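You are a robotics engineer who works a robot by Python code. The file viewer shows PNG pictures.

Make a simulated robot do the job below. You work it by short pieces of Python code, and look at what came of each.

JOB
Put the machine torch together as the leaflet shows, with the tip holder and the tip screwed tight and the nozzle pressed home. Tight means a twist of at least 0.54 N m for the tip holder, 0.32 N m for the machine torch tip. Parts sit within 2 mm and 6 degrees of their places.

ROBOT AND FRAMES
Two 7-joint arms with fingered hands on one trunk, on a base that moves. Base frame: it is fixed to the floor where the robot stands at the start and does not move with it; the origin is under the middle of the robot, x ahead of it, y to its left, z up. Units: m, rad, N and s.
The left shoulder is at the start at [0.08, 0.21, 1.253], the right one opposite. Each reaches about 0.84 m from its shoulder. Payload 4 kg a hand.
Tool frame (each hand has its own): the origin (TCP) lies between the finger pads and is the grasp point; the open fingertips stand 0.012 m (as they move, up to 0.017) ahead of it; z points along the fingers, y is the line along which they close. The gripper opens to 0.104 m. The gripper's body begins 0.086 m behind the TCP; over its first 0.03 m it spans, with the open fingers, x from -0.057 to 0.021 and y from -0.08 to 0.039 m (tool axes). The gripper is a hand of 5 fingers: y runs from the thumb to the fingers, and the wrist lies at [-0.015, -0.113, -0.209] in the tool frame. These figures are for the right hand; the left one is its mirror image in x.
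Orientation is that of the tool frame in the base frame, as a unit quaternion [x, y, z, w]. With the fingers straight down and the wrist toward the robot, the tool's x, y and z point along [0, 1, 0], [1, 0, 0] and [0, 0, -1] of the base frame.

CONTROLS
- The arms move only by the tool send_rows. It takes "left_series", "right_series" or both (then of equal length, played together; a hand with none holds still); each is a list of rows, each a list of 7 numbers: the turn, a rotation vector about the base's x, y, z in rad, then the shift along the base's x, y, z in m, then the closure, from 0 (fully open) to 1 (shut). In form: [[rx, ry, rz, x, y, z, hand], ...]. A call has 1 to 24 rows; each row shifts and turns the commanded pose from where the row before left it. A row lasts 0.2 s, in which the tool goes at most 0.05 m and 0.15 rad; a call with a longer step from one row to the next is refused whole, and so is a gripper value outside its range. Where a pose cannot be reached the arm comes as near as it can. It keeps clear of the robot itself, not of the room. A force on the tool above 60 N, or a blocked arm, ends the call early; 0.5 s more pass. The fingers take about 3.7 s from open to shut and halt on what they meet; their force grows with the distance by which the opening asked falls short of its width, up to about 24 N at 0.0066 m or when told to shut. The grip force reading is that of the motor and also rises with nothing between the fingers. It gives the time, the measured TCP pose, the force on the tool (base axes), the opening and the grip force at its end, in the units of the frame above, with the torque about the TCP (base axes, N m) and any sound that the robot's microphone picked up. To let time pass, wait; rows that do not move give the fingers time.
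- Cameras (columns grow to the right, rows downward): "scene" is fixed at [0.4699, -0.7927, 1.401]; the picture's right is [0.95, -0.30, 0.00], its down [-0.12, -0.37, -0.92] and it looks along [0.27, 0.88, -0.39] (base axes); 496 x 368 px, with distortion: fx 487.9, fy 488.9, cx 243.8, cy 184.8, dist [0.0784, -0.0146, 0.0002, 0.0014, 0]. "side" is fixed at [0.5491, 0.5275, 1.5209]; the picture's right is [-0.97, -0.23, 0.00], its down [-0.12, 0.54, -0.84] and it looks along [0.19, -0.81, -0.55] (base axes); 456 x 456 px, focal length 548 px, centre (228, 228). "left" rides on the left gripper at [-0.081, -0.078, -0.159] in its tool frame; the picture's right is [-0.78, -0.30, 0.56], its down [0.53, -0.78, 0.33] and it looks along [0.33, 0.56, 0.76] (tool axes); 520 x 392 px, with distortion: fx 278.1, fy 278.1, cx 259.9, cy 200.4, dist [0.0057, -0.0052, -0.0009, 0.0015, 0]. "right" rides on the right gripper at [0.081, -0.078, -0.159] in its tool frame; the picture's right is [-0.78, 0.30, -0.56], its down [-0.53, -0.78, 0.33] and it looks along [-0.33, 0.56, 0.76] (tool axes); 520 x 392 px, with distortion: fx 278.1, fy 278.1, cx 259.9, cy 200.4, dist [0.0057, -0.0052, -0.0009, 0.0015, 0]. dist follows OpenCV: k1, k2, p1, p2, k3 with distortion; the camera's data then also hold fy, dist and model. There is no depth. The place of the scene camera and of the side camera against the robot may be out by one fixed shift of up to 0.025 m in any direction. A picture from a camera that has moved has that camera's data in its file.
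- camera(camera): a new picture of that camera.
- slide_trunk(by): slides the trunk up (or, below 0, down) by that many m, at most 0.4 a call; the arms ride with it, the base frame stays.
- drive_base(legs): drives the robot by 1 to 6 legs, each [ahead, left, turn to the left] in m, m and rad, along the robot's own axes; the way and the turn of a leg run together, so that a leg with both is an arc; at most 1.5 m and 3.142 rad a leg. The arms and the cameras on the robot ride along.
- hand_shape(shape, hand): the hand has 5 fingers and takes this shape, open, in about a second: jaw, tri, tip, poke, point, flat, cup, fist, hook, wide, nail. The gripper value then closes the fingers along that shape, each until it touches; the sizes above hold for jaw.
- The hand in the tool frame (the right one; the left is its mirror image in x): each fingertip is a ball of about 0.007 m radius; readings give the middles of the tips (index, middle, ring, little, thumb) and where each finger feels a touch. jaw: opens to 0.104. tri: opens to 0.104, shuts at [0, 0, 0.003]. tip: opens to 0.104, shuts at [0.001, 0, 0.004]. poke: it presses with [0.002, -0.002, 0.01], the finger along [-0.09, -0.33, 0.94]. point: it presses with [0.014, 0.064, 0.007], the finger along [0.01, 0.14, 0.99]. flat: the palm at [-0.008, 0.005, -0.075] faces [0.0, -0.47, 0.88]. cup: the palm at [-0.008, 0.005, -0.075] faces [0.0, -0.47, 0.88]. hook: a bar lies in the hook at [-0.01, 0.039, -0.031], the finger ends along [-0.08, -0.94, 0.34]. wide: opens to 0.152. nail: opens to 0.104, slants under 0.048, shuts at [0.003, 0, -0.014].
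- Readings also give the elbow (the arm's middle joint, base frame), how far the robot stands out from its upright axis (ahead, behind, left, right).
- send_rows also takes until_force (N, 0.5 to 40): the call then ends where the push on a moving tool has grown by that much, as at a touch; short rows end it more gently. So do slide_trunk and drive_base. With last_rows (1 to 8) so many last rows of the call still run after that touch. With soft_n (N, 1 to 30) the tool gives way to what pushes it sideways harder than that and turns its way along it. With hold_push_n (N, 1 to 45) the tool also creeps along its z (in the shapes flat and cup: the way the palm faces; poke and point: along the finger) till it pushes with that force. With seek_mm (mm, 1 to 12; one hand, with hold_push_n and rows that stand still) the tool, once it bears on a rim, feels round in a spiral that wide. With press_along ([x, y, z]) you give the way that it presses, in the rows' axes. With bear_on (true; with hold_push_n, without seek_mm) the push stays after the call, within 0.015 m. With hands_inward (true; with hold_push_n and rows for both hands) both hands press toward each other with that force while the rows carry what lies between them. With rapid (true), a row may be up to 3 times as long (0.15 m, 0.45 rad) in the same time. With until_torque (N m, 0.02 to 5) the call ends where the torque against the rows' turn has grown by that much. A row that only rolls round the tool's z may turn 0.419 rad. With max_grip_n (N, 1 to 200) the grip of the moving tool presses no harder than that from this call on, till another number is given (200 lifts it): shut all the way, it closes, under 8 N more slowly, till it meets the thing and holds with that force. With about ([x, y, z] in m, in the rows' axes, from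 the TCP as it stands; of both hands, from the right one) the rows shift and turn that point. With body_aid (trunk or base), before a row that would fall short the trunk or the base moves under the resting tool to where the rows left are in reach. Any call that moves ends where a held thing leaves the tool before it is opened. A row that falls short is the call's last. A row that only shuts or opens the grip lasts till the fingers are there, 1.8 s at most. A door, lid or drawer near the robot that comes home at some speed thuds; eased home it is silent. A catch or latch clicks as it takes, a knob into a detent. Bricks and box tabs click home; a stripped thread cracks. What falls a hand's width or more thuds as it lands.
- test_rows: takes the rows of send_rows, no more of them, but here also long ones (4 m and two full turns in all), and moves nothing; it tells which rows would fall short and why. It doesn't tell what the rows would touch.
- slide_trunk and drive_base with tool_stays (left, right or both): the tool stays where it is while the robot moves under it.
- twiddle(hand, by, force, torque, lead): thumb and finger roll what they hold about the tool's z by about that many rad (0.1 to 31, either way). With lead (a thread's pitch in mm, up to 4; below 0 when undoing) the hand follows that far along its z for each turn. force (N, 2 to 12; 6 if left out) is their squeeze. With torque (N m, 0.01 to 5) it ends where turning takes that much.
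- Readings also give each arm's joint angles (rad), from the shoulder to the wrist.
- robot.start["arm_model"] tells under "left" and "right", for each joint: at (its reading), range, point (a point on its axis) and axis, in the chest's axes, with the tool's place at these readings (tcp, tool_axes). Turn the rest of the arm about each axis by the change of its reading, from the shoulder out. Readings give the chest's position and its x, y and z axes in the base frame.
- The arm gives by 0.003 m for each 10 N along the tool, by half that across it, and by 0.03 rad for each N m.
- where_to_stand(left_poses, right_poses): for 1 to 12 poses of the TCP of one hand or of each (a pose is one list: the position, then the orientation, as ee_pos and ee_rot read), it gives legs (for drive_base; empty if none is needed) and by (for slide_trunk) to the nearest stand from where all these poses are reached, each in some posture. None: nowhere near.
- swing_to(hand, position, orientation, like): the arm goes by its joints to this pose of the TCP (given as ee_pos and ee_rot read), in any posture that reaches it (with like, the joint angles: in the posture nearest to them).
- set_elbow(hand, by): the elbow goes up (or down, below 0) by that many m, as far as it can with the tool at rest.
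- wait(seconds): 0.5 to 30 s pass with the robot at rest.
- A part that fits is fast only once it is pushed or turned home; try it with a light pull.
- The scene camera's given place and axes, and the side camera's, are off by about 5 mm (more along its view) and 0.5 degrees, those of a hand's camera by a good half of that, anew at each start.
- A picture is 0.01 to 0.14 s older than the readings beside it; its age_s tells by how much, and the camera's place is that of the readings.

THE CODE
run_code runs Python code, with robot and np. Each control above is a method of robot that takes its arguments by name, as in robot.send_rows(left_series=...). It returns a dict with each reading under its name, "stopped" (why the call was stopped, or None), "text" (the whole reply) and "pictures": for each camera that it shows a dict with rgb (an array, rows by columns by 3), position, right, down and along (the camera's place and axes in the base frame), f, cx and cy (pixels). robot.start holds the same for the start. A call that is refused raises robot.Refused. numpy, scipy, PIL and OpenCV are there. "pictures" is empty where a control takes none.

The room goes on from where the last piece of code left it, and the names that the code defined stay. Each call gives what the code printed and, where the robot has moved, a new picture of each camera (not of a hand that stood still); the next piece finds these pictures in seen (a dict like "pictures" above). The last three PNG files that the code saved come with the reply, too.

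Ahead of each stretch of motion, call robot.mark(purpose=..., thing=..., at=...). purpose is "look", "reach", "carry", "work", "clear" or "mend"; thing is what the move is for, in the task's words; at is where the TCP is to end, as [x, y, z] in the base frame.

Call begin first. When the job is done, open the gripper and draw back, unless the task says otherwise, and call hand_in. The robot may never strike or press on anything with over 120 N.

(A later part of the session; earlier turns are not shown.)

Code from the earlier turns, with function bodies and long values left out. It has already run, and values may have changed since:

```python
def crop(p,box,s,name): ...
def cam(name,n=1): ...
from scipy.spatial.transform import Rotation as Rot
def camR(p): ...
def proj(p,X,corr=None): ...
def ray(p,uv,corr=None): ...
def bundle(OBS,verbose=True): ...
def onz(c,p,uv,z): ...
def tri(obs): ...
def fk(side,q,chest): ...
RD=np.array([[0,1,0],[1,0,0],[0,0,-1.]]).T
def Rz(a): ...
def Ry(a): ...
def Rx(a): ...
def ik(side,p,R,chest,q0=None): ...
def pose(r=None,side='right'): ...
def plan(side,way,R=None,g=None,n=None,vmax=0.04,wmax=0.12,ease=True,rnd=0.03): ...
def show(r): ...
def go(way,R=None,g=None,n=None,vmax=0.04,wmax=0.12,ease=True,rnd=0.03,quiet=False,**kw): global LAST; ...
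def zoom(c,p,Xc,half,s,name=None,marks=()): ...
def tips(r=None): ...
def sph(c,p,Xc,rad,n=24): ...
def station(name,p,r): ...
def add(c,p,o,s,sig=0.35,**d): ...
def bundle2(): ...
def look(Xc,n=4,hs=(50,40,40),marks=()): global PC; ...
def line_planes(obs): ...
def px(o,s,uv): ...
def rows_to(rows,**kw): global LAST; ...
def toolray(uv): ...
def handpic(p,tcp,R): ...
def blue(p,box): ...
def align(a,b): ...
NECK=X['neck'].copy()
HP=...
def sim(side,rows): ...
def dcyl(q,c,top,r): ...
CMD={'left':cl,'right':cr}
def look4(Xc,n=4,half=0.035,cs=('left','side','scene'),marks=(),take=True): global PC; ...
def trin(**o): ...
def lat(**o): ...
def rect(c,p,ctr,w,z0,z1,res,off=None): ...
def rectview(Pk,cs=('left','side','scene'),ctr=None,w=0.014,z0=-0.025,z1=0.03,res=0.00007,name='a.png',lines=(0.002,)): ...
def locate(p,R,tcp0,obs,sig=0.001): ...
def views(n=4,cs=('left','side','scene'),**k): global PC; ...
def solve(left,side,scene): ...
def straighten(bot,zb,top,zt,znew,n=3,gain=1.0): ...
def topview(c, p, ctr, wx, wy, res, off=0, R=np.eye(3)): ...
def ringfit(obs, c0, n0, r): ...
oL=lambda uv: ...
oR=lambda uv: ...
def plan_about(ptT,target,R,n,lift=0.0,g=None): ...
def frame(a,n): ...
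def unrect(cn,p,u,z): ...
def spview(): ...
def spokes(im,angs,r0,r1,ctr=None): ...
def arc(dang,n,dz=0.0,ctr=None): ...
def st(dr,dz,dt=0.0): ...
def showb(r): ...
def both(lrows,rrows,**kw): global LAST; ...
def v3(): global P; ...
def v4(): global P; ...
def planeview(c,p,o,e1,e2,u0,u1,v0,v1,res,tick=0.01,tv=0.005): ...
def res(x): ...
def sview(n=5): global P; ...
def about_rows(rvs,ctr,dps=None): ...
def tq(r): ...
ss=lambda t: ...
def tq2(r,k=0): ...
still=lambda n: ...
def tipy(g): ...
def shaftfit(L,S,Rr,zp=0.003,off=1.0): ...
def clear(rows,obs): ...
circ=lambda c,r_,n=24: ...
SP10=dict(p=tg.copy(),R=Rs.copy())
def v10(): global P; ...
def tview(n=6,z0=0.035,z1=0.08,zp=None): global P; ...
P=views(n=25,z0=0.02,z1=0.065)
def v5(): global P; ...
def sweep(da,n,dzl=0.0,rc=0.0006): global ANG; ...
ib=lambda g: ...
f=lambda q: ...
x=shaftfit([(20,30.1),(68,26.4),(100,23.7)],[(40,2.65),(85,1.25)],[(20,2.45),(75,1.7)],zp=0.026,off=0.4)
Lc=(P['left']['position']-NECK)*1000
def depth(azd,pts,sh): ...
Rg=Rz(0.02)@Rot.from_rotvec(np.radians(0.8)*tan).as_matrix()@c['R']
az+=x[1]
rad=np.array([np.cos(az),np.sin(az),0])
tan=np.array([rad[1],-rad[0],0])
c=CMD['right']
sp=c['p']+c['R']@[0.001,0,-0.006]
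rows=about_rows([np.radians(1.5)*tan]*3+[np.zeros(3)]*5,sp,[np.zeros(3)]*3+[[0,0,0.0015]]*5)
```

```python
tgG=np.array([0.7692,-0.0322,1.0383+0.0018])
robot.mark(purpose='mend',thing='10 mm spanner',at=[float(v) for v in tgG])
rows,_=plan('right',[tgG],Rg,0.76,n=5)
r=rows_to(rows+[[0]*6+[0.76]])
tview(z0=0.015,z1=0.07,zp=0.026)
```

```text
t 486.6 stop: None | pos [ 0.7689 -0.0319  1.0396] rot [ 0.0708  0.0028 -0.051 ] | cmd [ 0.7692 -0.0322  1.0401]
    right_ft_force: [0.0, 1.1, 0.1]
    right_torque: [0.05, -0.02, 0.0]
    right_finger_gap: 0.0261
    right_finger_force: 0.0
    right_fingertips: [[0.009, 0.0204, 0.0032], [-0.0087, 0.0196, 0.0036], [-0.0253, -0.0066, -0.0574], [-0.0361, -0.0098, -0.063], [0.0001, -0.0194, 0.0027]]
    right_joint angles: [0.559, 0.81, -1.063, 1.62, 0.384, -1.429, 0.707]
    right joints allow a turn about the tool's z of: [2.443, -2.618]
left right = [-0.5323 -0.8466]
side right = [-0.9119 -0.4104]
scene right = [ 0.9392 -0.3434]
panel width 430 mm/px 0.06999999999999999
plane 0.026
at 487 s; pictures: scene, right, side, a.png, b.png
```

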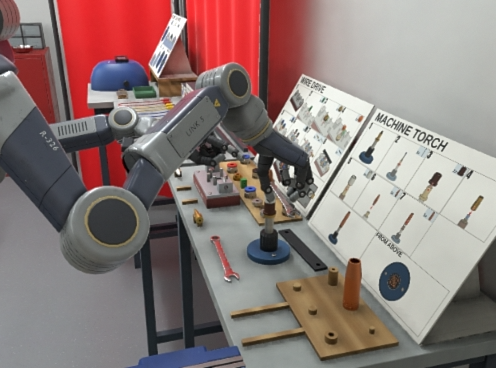

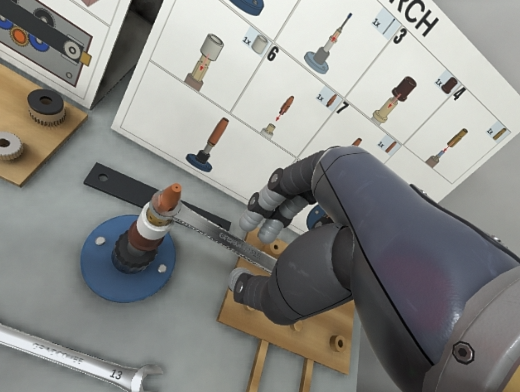

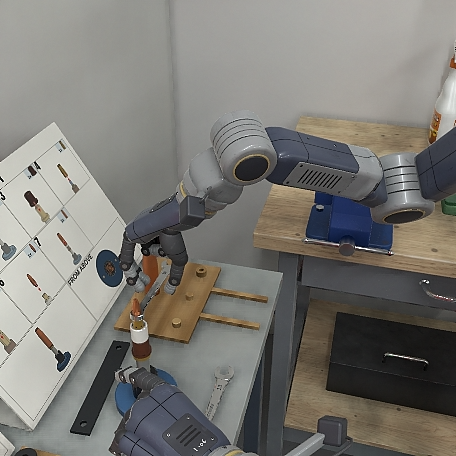

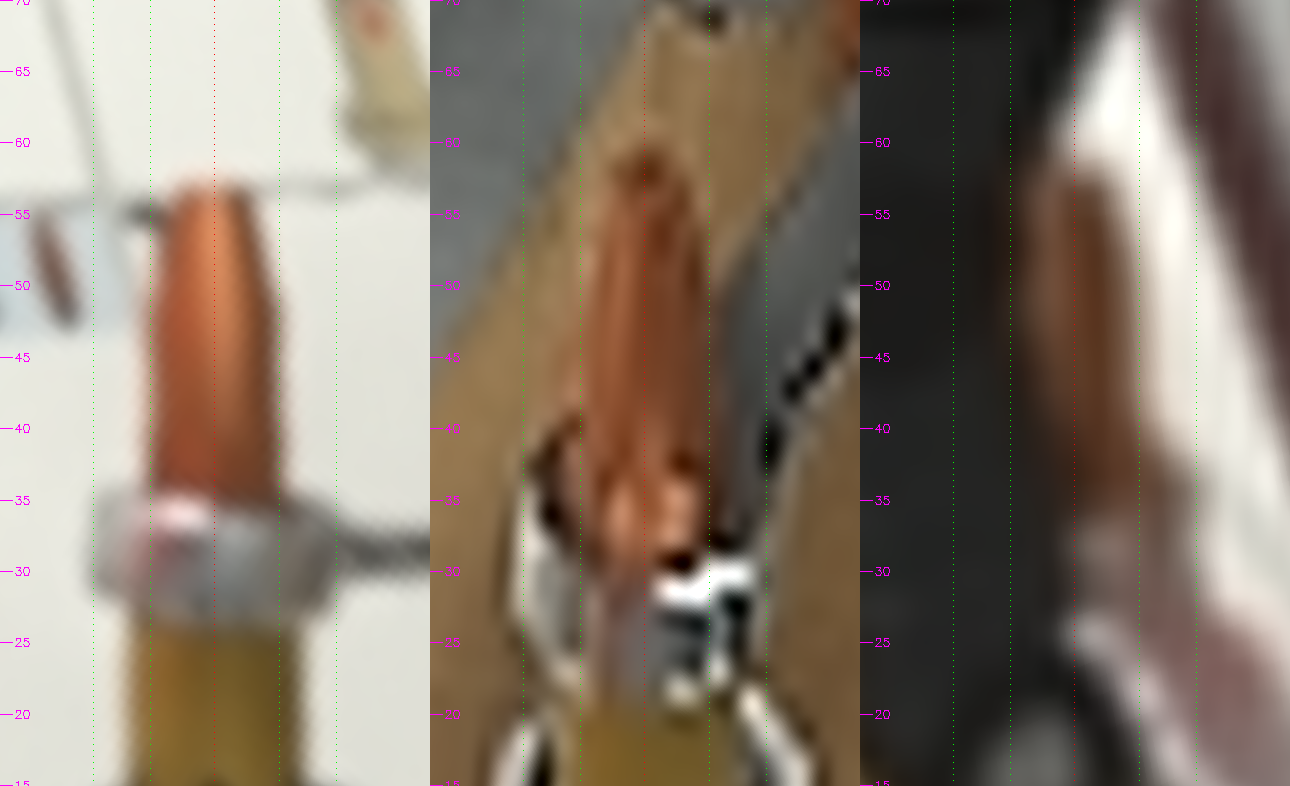

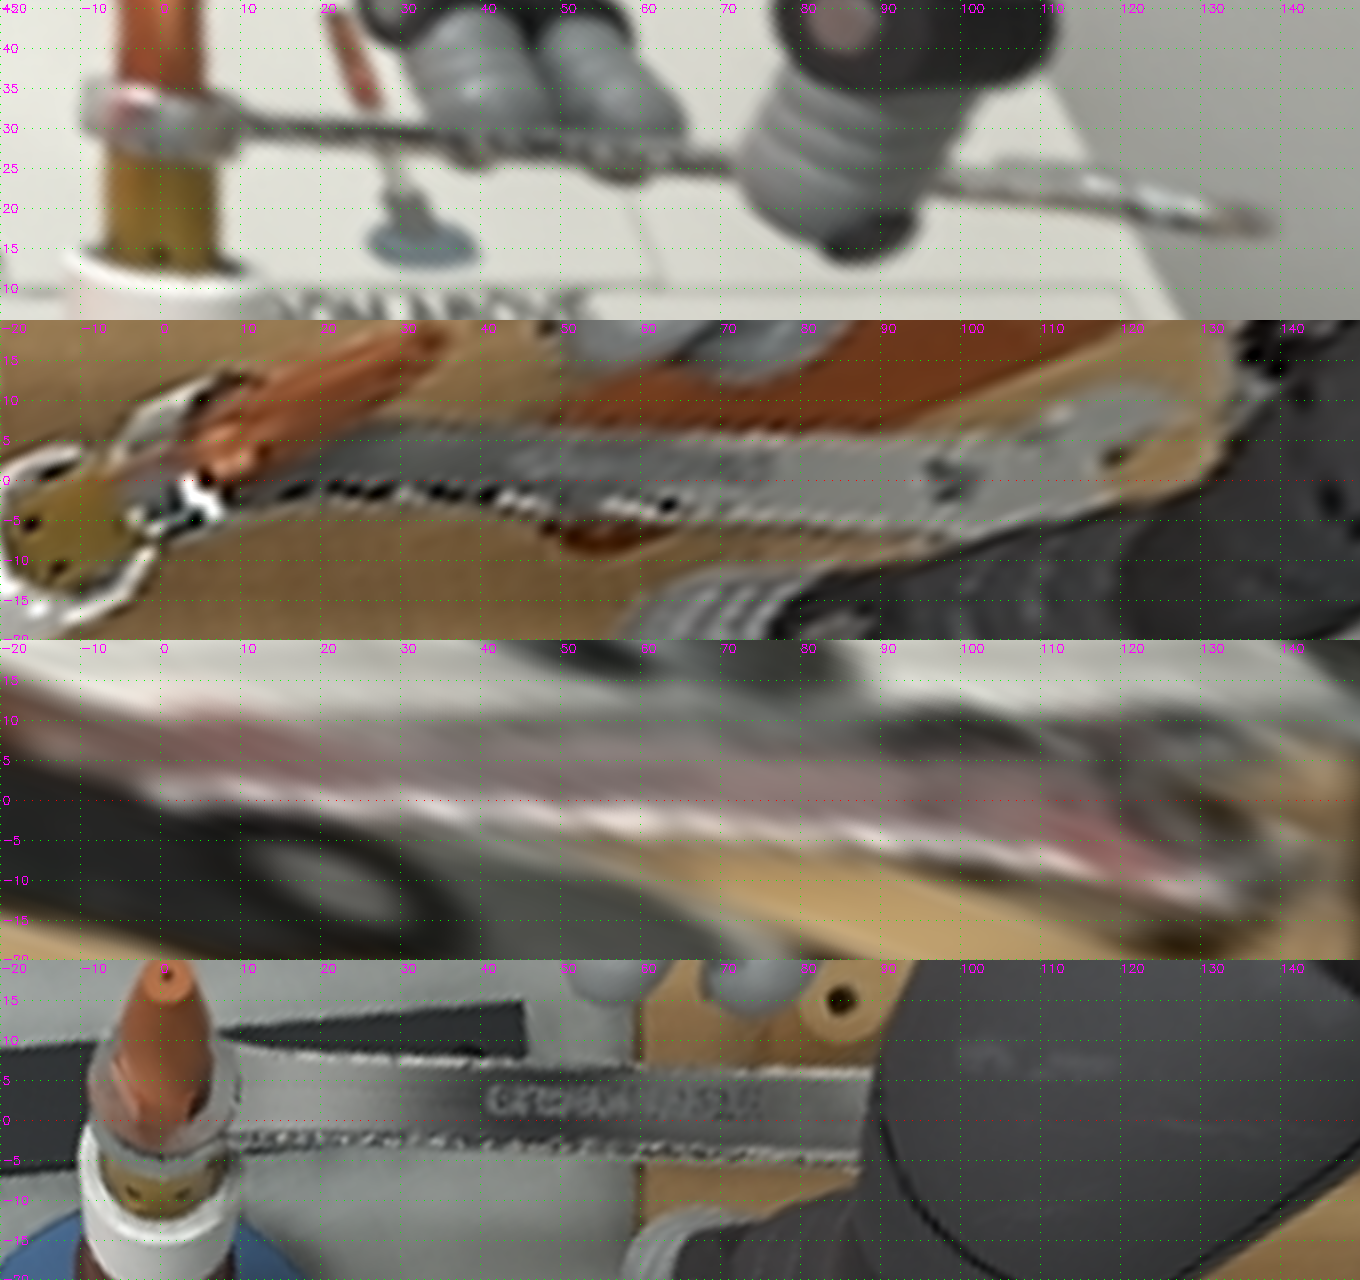

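```python
x=shaftfit([(20,30.0),(68,25.7),(100,22.8)],[(40,2.0),(85,-0.3)],[(20,2.6),(75,0.65)],zp=0.026,off=0.7)
dp=depth(np.degrees(az),[(39,24.8,56.4,20.4),(58,22.9,73.6,19.6),(87,12.8,65,-19.4)],lambda r_:1000*x[0]+x[2]*r_); print(dp,65*x[1])
dz=(-6.7-dp.mean())/1000; print(dz); assert abs(dz)<0.0015
rows=[st(0,dz/2),st(0,dz/2)]; rows[0][6]=0.79; rows[1][6]=0.81
r=rows_to(rows+[[0]*6+[1.0]]*3,max_grip_n=6)
tview(z0=0.015,z1=0.07,zp=0.026)
```

```text
[ 0.0319  0.0084 -0.0922] [ 0.4815 -5.2825] [ 0.07  0.01 -0.01 -0.43 -0.02  0.14  0.19]
[-7.2 -7.2 -6.8] 0.5462924828169685
0.00036666666666666624
t 488.9 stop: None | pos [ 0.7685 -0.0317  1.0401] rot [ 0.0708  0.0028 -0.051 ] | cmd [ 0.7692 -0.0322  1.0405]
    right_ft_force: [0.4, -0.9, 0.2]
    right_mean force: [0.83, -0.15, 0.26]
    right_torque: [-0.01, 0.0, -0.02]
    right_finger_gap: 0.0078
    right_finger_force: 5.5
    right_fingertips: [[0.0086, 0.0102, 0.0037], [-0.0099, 0.0111, 0.0041], [-0.025, -0.008, -0.0612], [-0.0367, -0.0079, -0.067], [-0.0004, -0.0117, 0.0028]]
    right_touch: [[0.0088, 0.0062, 0.0043], [-0.0086, 0.0058, 0.0042], -, -, [0.0001, -0.0063, 0.0046]]
    right_joint angles: [0.559, 0.81, -1.063, 1.621, 0.384, -1.433, 0.709]
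    right joints allow a turn about the tool's z of: [2.443, -2.618]
left right = [-0.5323 -0.8466]
side right = [-0.9119 -0.4104]
scene right = [ 0.9392 -0.3434]
panel width 430 mm/px 0.06999999999999999
plane 0.026
at 489 s; pictures: scene, right, side, a.png, b.png
```

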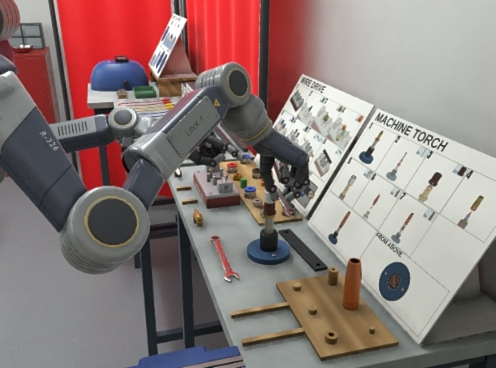

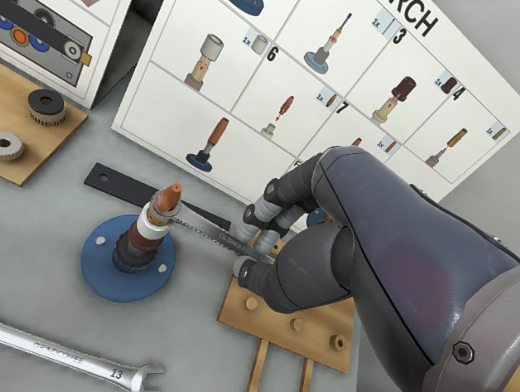

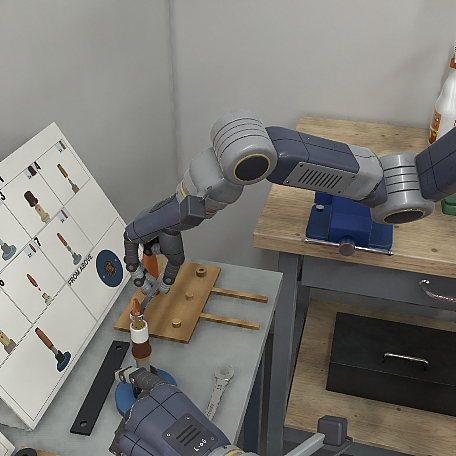

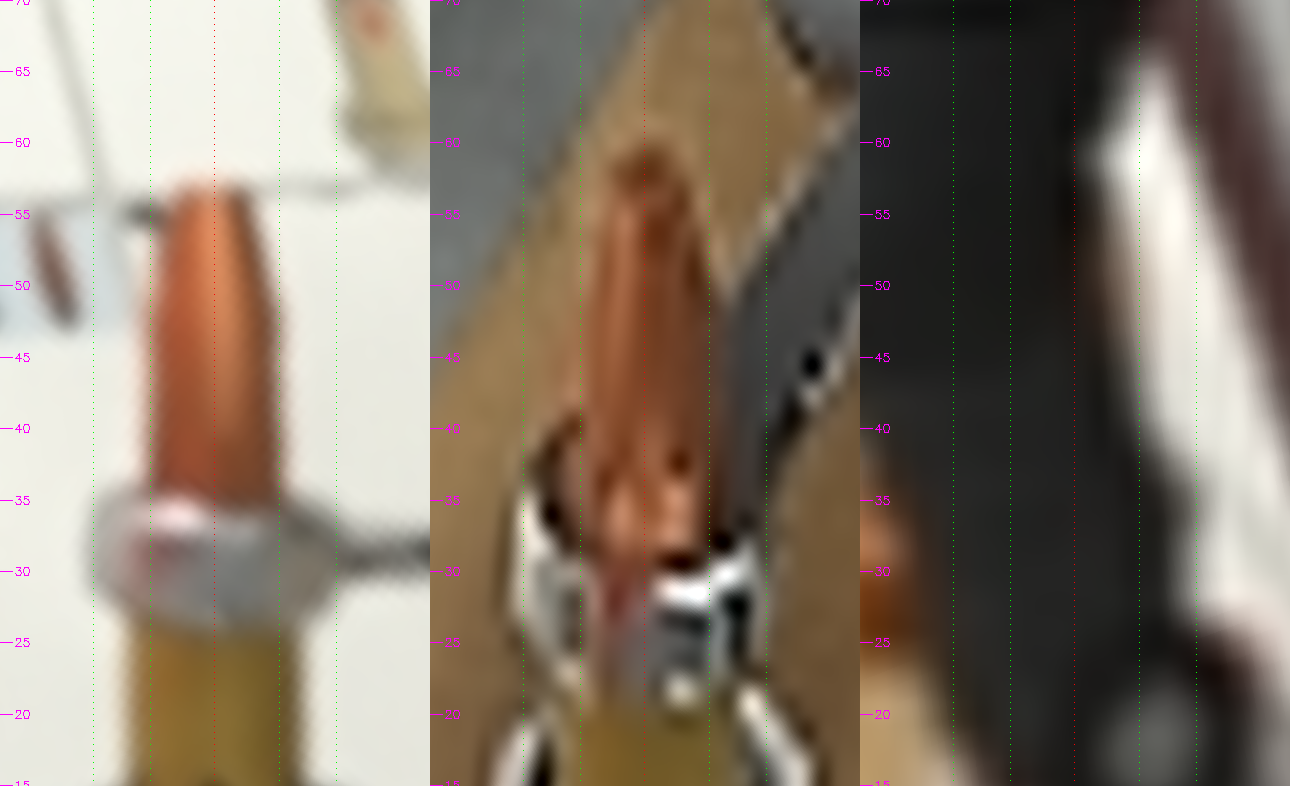

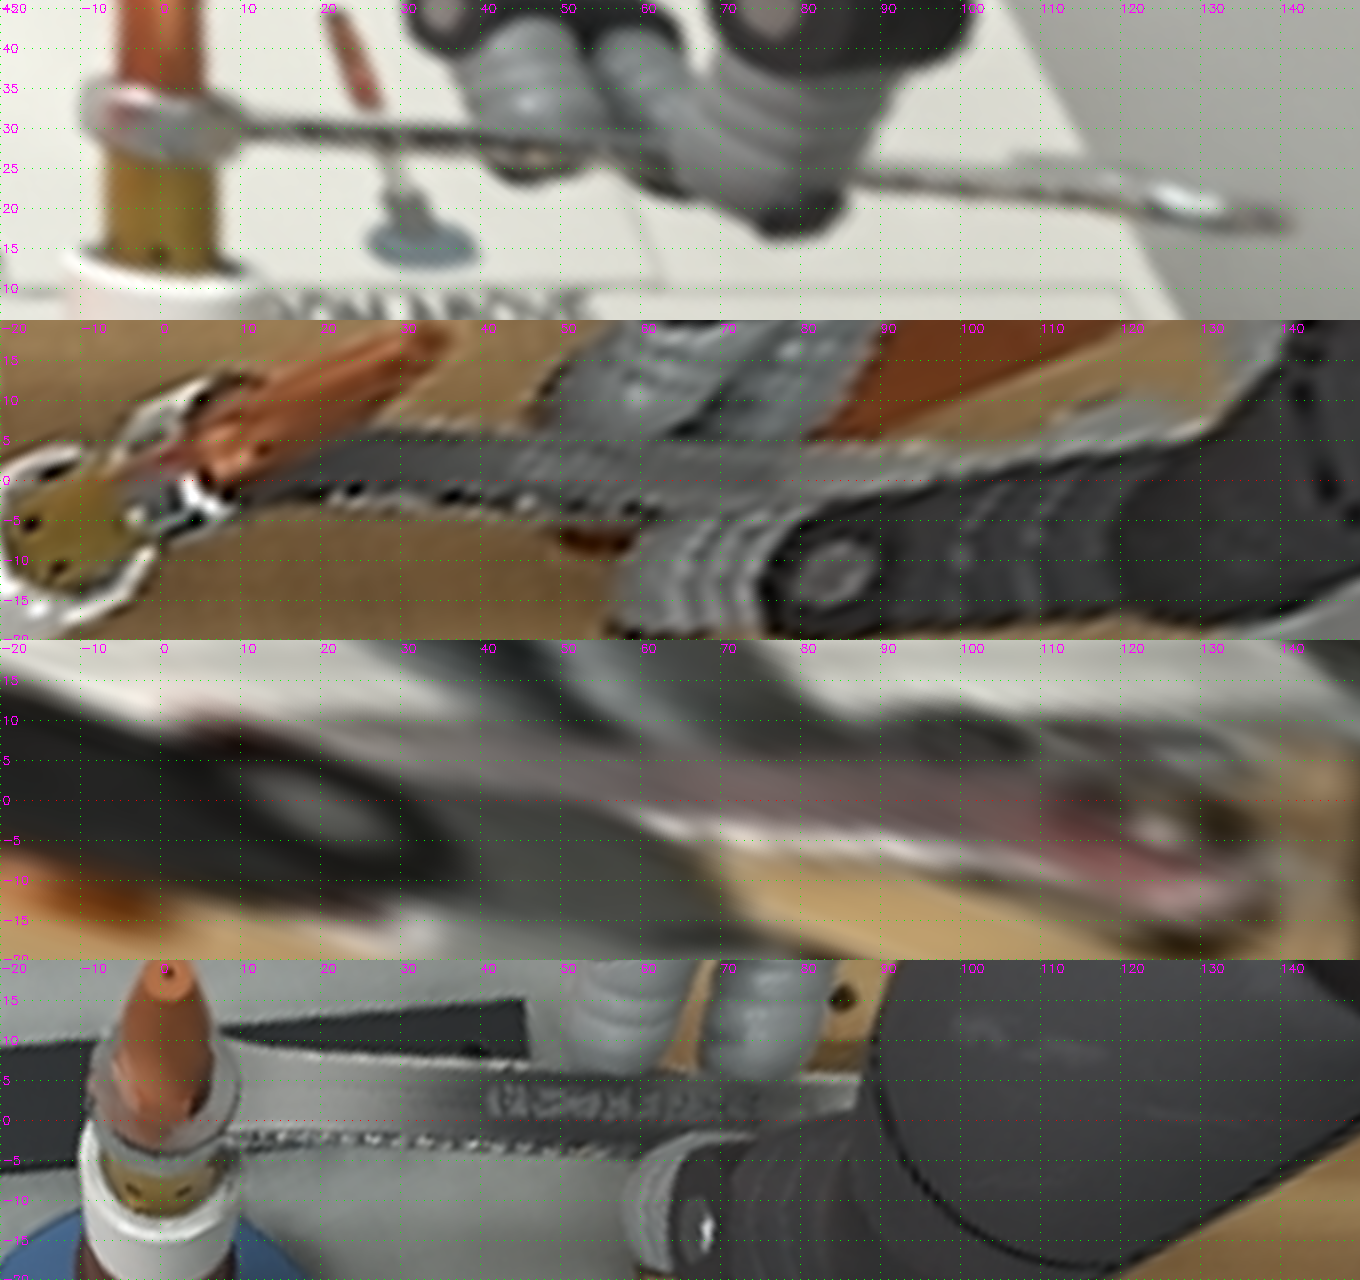

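```python
robot.mark(purpose='carry',thing='10 mm spanner',at=[0.6908,-0.168,0.894])
ctr=NECK+[0,0,0.0315]
rows=about_rows([np.radians(-1.5)*tan]*3+[np.zeros(3)]*7,ctr,[[0,0,0]]*2+[[0,0,0.0005]]+[[0,0,0.0012]]*2+[[0,0,0.0016]]*5)
r=rows_to(rows,until_force=3)
tview(z0=0.02,z1=0.065)
```

```text
t 490.7 stop: stopped in row 8 (right hand): the held thing left the tool; the commanded pose is now the measured one | pos [ 0.7683 -0.032   1.0525] rot [-0.0071 -0.0014 -0.0524] | cmd [ 0.7683 -0.032   1.0525]
    right_ft_force: [0.2, -0.7, -0.5]
    right_torque: [0.06, 0.03, 0.0]
    right_finger_gap: 0.0023
    right_finger_force: 0.0
    right_fingertips: [[0.0094, 0.0062, 0.0038], [-0.0091, 0.0062, 0.0033], [-0.0246, -0.0066, -0.0577], [-0.0361, -0.0085, -0.0645], [0.0, -0.0071, 0.0018]]
    right_joint angles: [0.51, 0.862, -1.068, 1.621, 0.353, -1.51, 0.724]
    right joints allow a turn about the tool's z of: [1.047, -2.618]
    stopped in row 8 (right hand): the held thing left the tool; the commanded pose is now the measured one
left right = [-0.5323 -0.8466]
side right = [-0.9119 -0.4104]
scene right = [ 0.9392 -0.3434]
panel width 430 mm/px 0.06999999999999999
plane 0.040580981230134316
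at 491 s; pictures: scene, right, side, a.png, b.png
```

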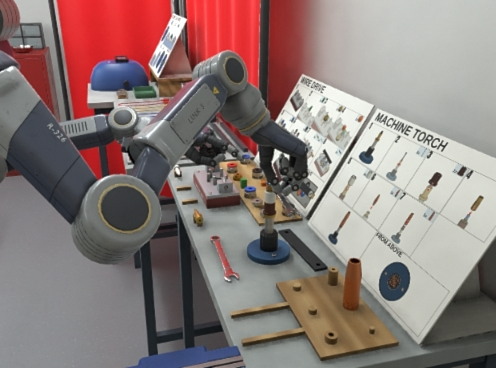

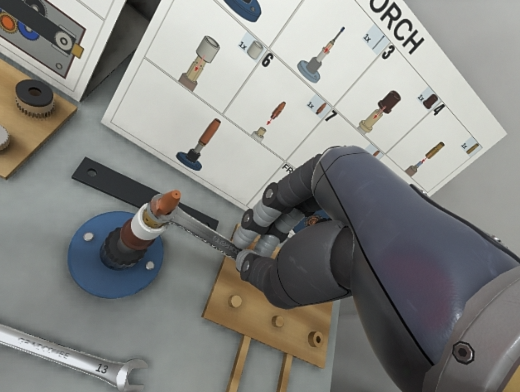

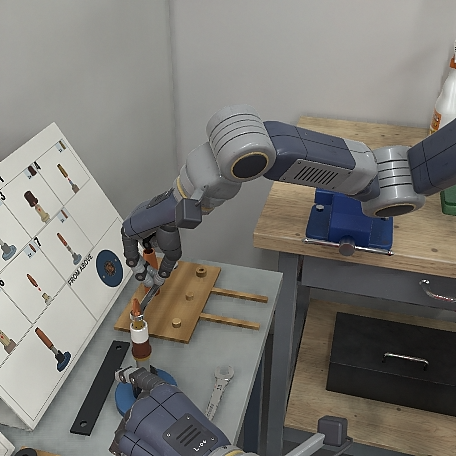

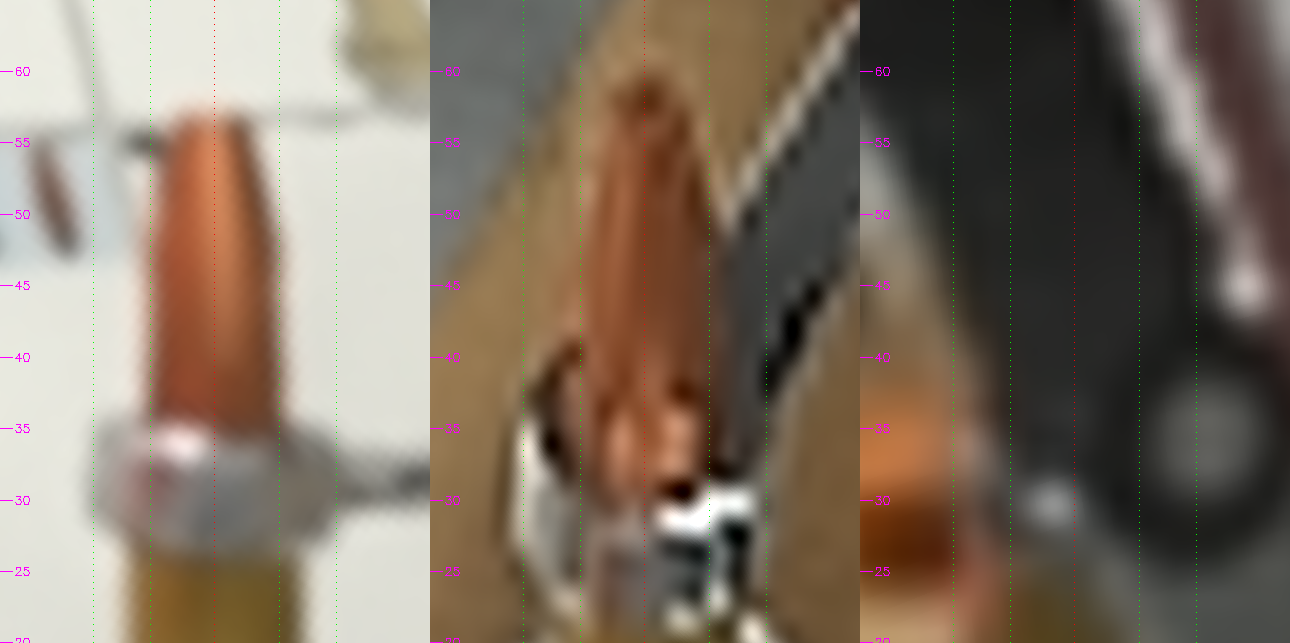

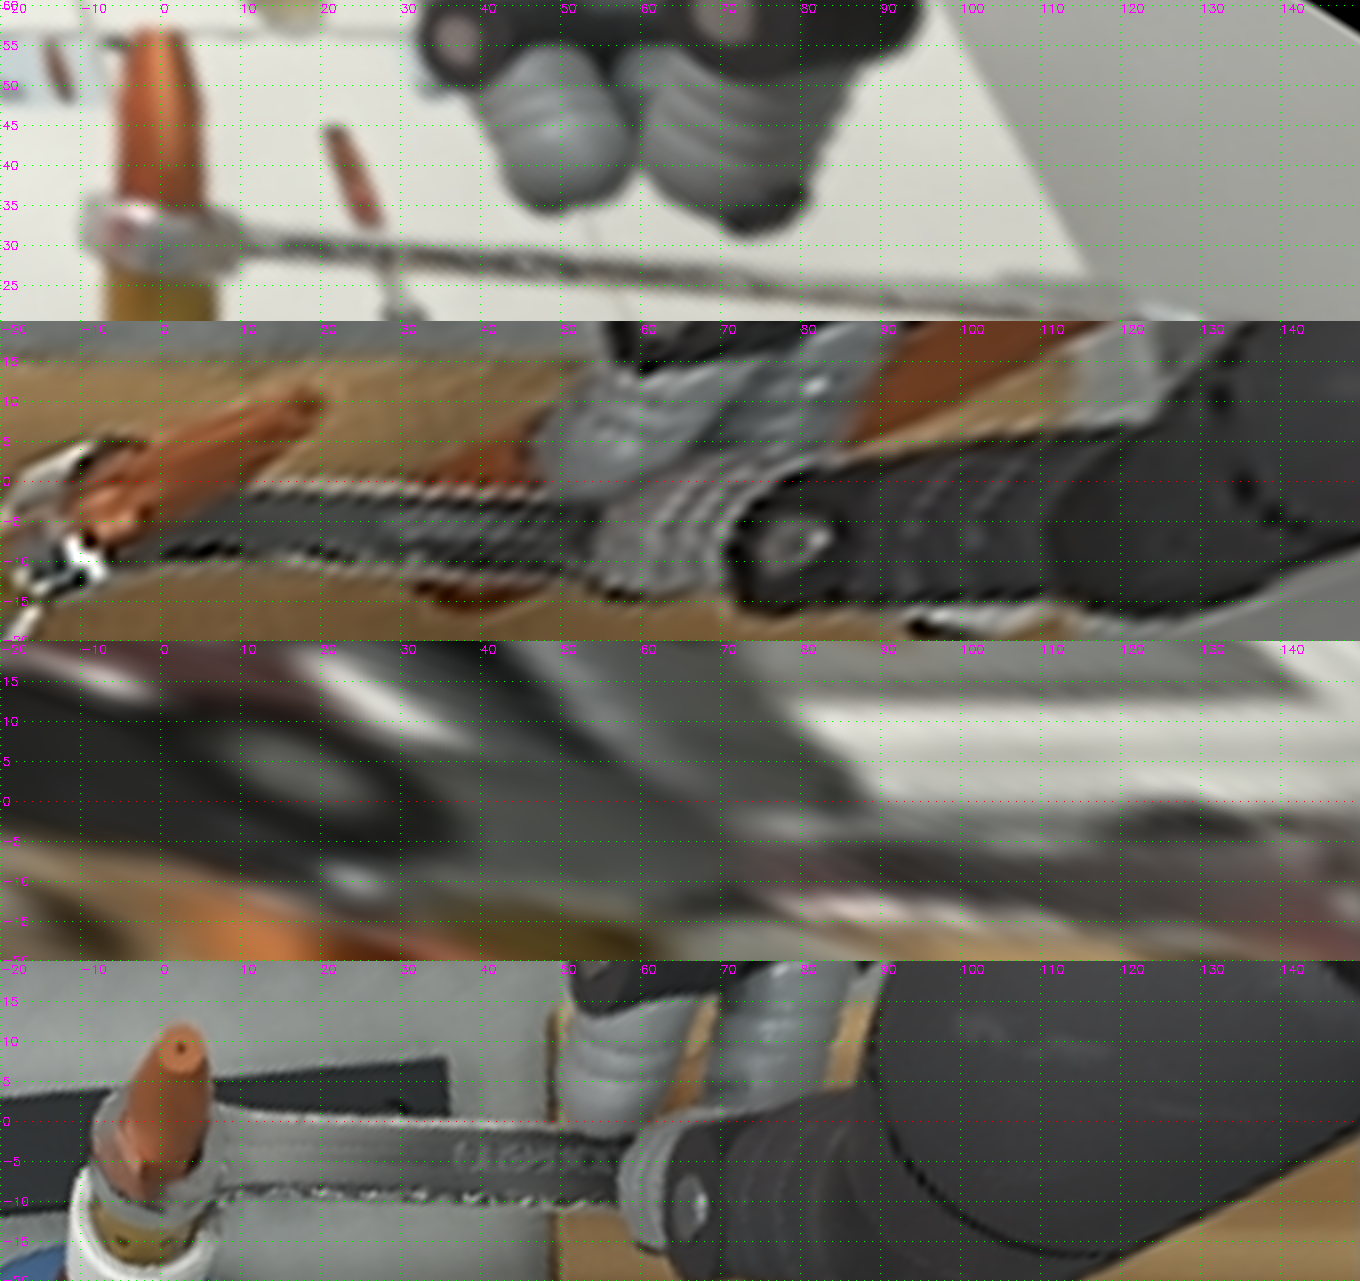

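```python
import linecache
Rg=Rot.from_rotvec(np.radians(3.0)*tan).as_matrix()@Rz(-0.03)@RD
tg=NECK+[0.0008,0,0.0377]; p0=CMD['right']['p']
rv=Rot.from_matrix(Rg@CMD['right']['R'].T).as_rotvec(); rows=[]; prev=p0; up=0; n=12; d=tg-p0
for i in range(1,n+1):
    t=i/n; u=ss((t-0.1)/0.9)
    p=p0+d*[u,u,0]+[0,0,d[2]*ss((t-0.5)/0.5)]
    g=float(np.interp(i,[0,6,12],[1,0.68,0.68])); rows.append([float(v) for v in list(rv*(u-up))+list(p-prev)+[g]]); prev=p; up=u
    print(round(g,2),np.round((p-NECK)*1000,1),round(2000*tipy(g)-14,1))
t=robot.test_rows(right_series=rows)['text']; print(t[:200])
rc_=tg+Rg@[0.081,-0.078,-0.159]; lp,lR=CMD['left']['p'],CMD['left']['R']
print('cam-left',min(np.linalg.norm(rc_-(lp+lR@(np.array(q)*[-1,1,1])))-rr_ for q,rr_ in HP))
print(robot.test_rows(right_series=rows+[[float(v) for v in list(np.radians(-12)*tan)+[0,0,0.04,1]]])['text'][:300])
assert t.startswith('every')
robot.mark(purpose='mend',thing='10 mm spanner',at=[float(v) for v in tg])
r=rows_to(rows)
P=views(n=6,cs=('left','side','right'),z0=0.005,z1=0.07,res=0.00015,w=0.033,lines=(0.0085,))
zoom('right',P['right'],NECK+[0,0,0.031],(70,60),7,'b.png',marks=[circ(NECK+[0,0,0.0345],0.0085)]);
```

```text
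0.95 [ -3.5 -64.8  45.2] 5.1
0.89 [ -3.4 -63.8  45.2] 10.1
0.84 [ -3.1 -60.   45.2] 15.2
0.79 [ -2.8 -54.   45.2] 20.3
0.73 [ -2.3 -46.4  45.2] 25.7
0.68 [ -1.7 -37.8  45.2] 31.5
0.68 [ -1.1 -28.8  44.7] 31.5
0.68 [ -0.5 -20.1  43.3] 31.5
0.68 [ -0.  -12.2  41.5] 31.5
0.68 [ 0.4 -5.8 39.7] 31.5
0.68 [ 0.7 -1.6 38.3] 31.5
0.68 [ 0.8  0.  37.7] 31.5
every row is in reach
right fingertips at the last pose, as now bent (base frame): [[0.779, 0.042, 1.041], [0.779, 0.024, 1.042], [0.765, 0.006, 1.102], [0.763, -0.006, 1.107], [0.766, 0.034, 1.043]]
cam-left 0.13651570483283137
every row is in reach
right fingertips at the last pose, as now bent (base frame): [[0.779, 0.041, 1.08], [0.779, 0.024, 1.083], [0.766, 0.018, 1.146], [0.763, 0.008, 1.154], [0.766, 0.033, 1.083]]
t 493.6 stop: None | pos [0.7735 0.0337 1.0453] rot [ 0.0481  0.     -0.0354] | cmd [0.7726 0.0328 1.045 ]
    right_ft_force: [-0.1, -0.3, 0.4]
    right_torque: [0.02, 0.03, 0.01]
    right_finger_gap: 0.0313
    right_finger_force: 0.1
    right_fingertips: [[0.0084, 0.0232, 0.0044], [-0.0091, 0.0233, 0.0044], [-0.0252, -0.007, -0.0554], [-0.0364, -0.0081, -0.0618], [0.0003, -0.0243, 0.0032]]
    right_joint angles: [0.342, 0.867, -1.042, 1.541, 0.326, -1.477, 0.829]
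    right joints allow a turn about the tool's z of: [2.094, -2.443]
left right = [-0.5323 -0.8466]
side right = [-0.9119 -0.4104]
right right = [-0.7066 -0.7076]
panel width 441 mm/px 0.15
b.png right origin (177, 194) scale 7
at 494 s; pictures: scene, right, side, a.png, b.png
```

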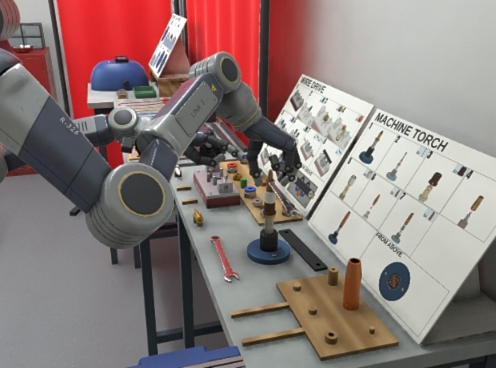

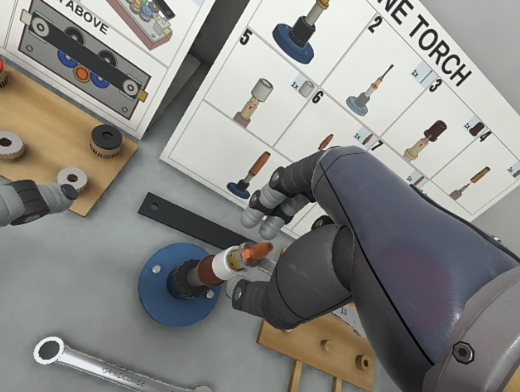

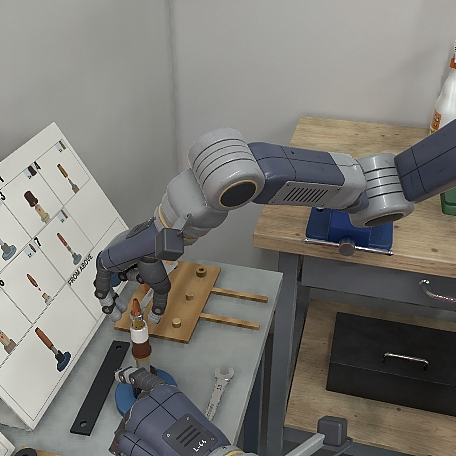

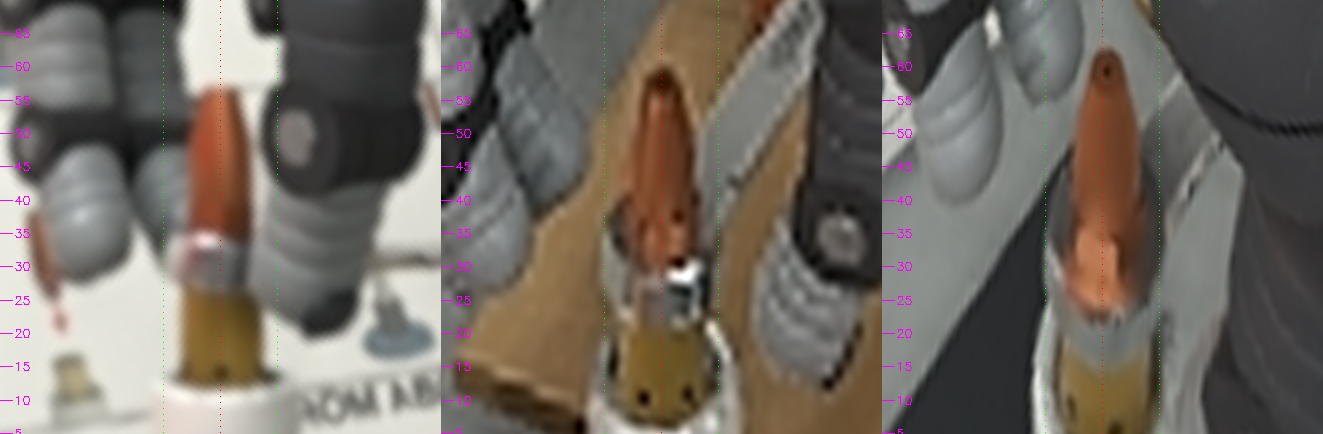

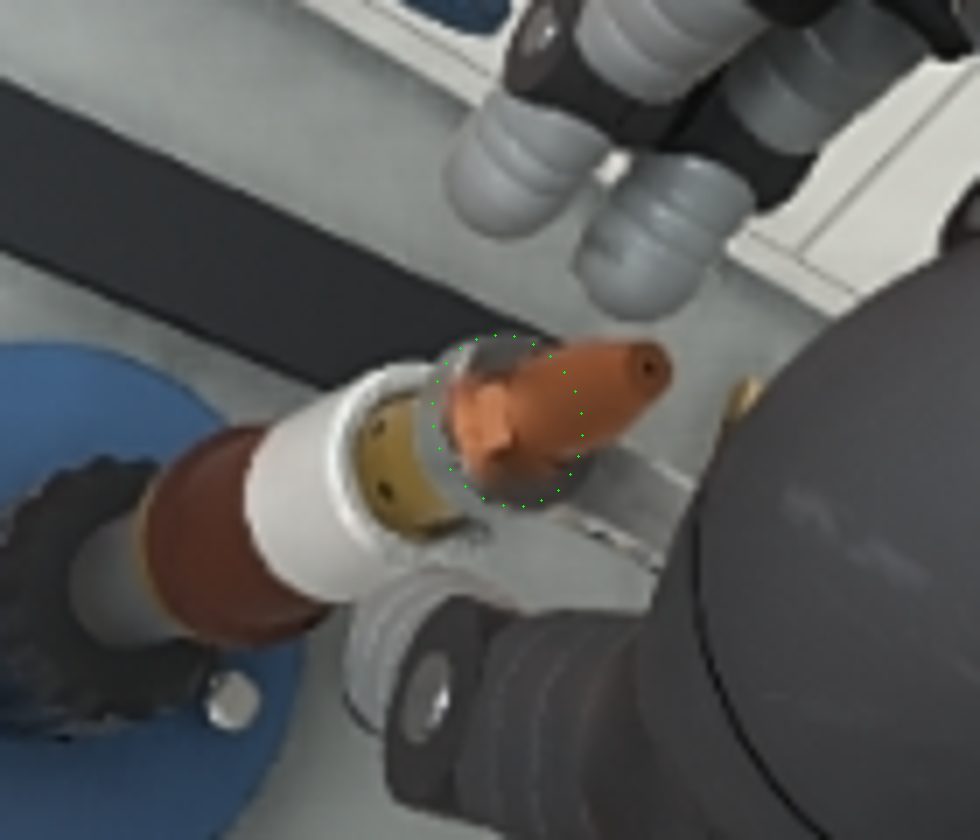

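```python
rows=[[0,0,0,-0.0002,0,-0.0008,0.70],[0,0,0,-0.0001,0,-0.0007,0.72]]+[[0]*6+[1.0]]*3
r=rows_to(rows,max_grip_n=15)
P=views(n=6,cs=('left','side','right'),z0=0.005,z1=0.07,res=0.00015,w=0.033,lines=(0.0085,))
zoom('right',P['right'],NECK+[0,0,0.031],(70,60),7,'b.png');
```

```text
t 496.5 stop: None | pos [0.773  0.0345 1.0438] rot [ 0.0467 -0.0014 -0.0311] | cmd [0.7723 0.0328 1.0435]
    right_ft_force: [-1.1, 3.1, 0.1]
    right_mean force: [-0.38, 1.21, -0.04]
    right_torque: [0.03, -0.04, 0.0]
    right_finger_gap: 0.0078
    right_finger_force: 14.8
    right_fingertips: [[0.009, 0.0053, 0.0031], [-0.0096, 0.0114, 0.0039], [-0.0256, -0.0057, -0.065], [-0.0374, -0.0058, -0.0699], [0.0001, -0.0132, 0.0029]]
    right_touch: [[0.0054, 0.0042, 0.0033], [-0.0084, 0.0068, 0.0035], -, -, [0.0001, -0.0084, 0.0019]]
    right_joint angles: [0.346, 0.86, -1.045, 1.541, 0.325, -1.471, 0.827]
    right joints allow a turn about the tool's z of: [2.094, -2.443]
left right = [-0.5323 -0.8466]
side right = [-0.9119 -0.4104]
right right = [-0.7052 -0.709 ]
panel width 441 mm/px 0.15
b.png right origin (178, 194) scale 7
at 497 s; pictures: scene, right, side, a.png, b.png
```

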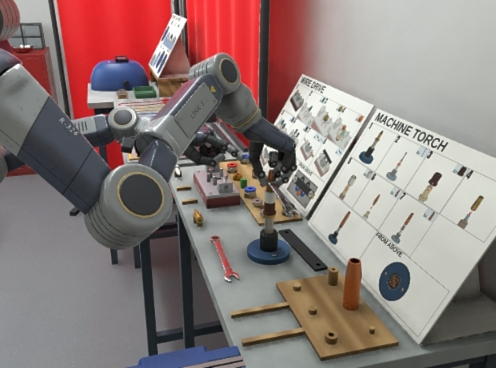

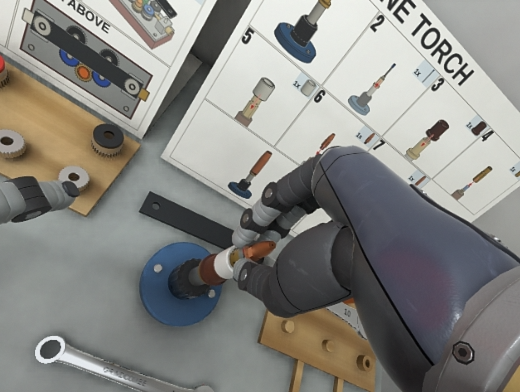

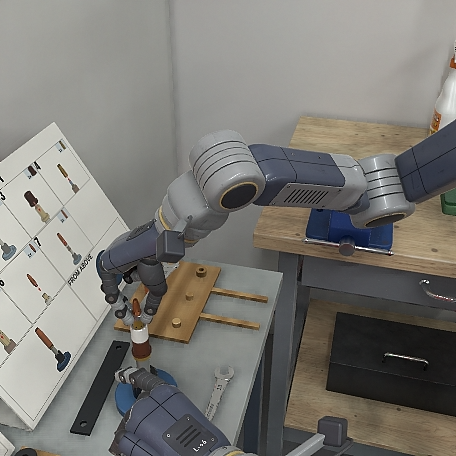

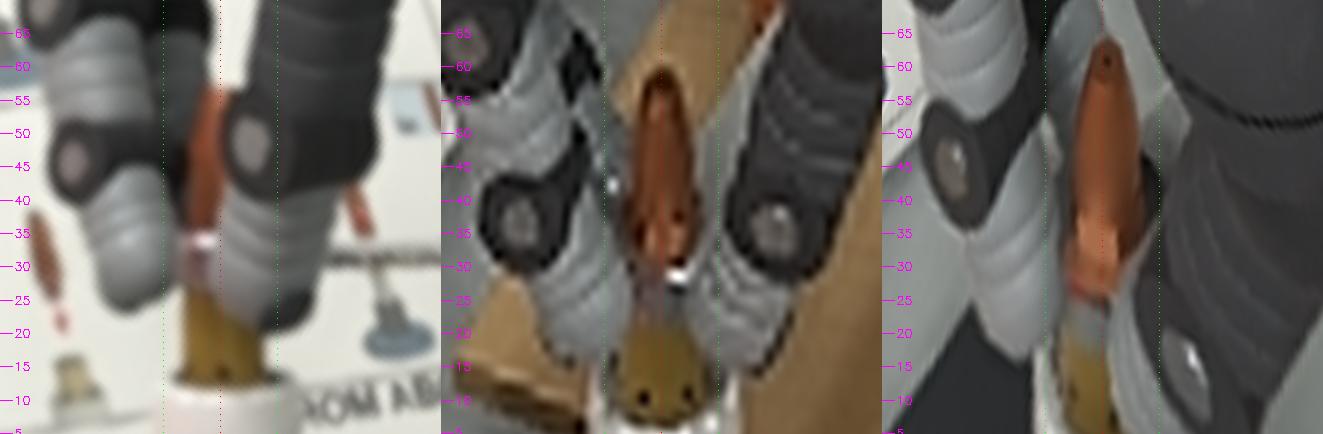

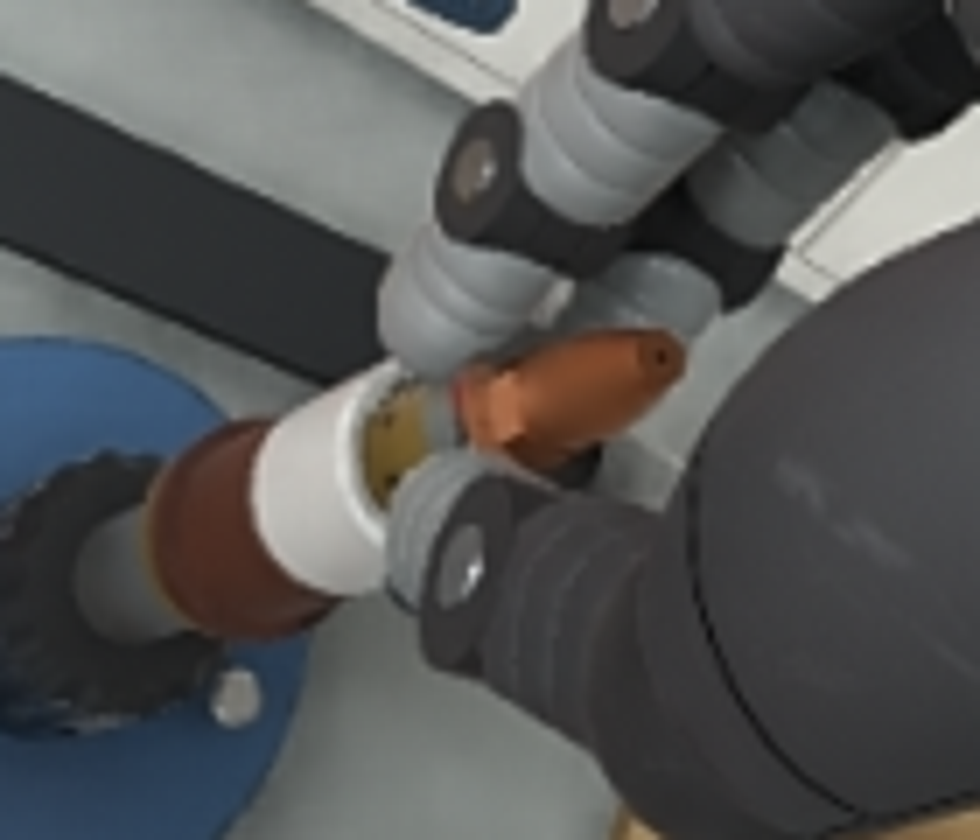

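```python
rows=[[0]*6+[0.77],[0,0,0,0.0001,-0.0011,0,0.77],[0,0,0,0.0001,-0.0011,0,0.77]]+[[0]*6+[1.0]]*4
r=rows_to(rows,max_grip_n=13)
P=views(n=6,cs=('left','side','right'),z0=0.005,z1=0.07,res=0.00015,w=0.033,lines=(0.0085,))
zoom('right',P['right'],NECK+[0,0,0.031],(70,60),7,'b.png');
```

```text
t 500.2 stop: None | pos [0.7743 0.032  1.0441] rot [ 0.0467 -0.0014 -0.0325] | cmd [0.7725 0.0306 1.0435]
    right_ft_force: [1.4, 1.9, 0.0]
    right_mean force: [0.68, 1.1, -0.04]
    right_torque: [0.02, -0.03, 0.03]
    right_finger_gap: 0.0102
    right_finger_force: 9.6
    right_fingertips: [[0.0081, 0.01, 0.0035], [-0.009, 0.0089, 0.0032], [-0.0247, -0.0061, -0.0637], [-0.0366, -0.0074, -0.0695], [-0.0005, -0.0149, 0.0029]]
    right_touch: [[0.0063, 0.0051, 0.0041], [-0.0099, 0.0042, 0.0039], -, -, [0.0002, -0.0102, 0.0024]]
    right_joint angles: [0.351, 0.86, -1.044, 1.543, 0.326, -1.471, 0.82]
    right joints allow a turn about the tool's z of: [2.094, -2.443]
left right = [-0.5323 -0.8466]
side right = [-0.9119 -0.4104]
right right = [-0.6955 -0.7186]
panel width 441 mm/px 0.15
b.png right origin (175, 193) scale 7
at 500 s; pictures: scene, right, side, a.png, b.png
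```

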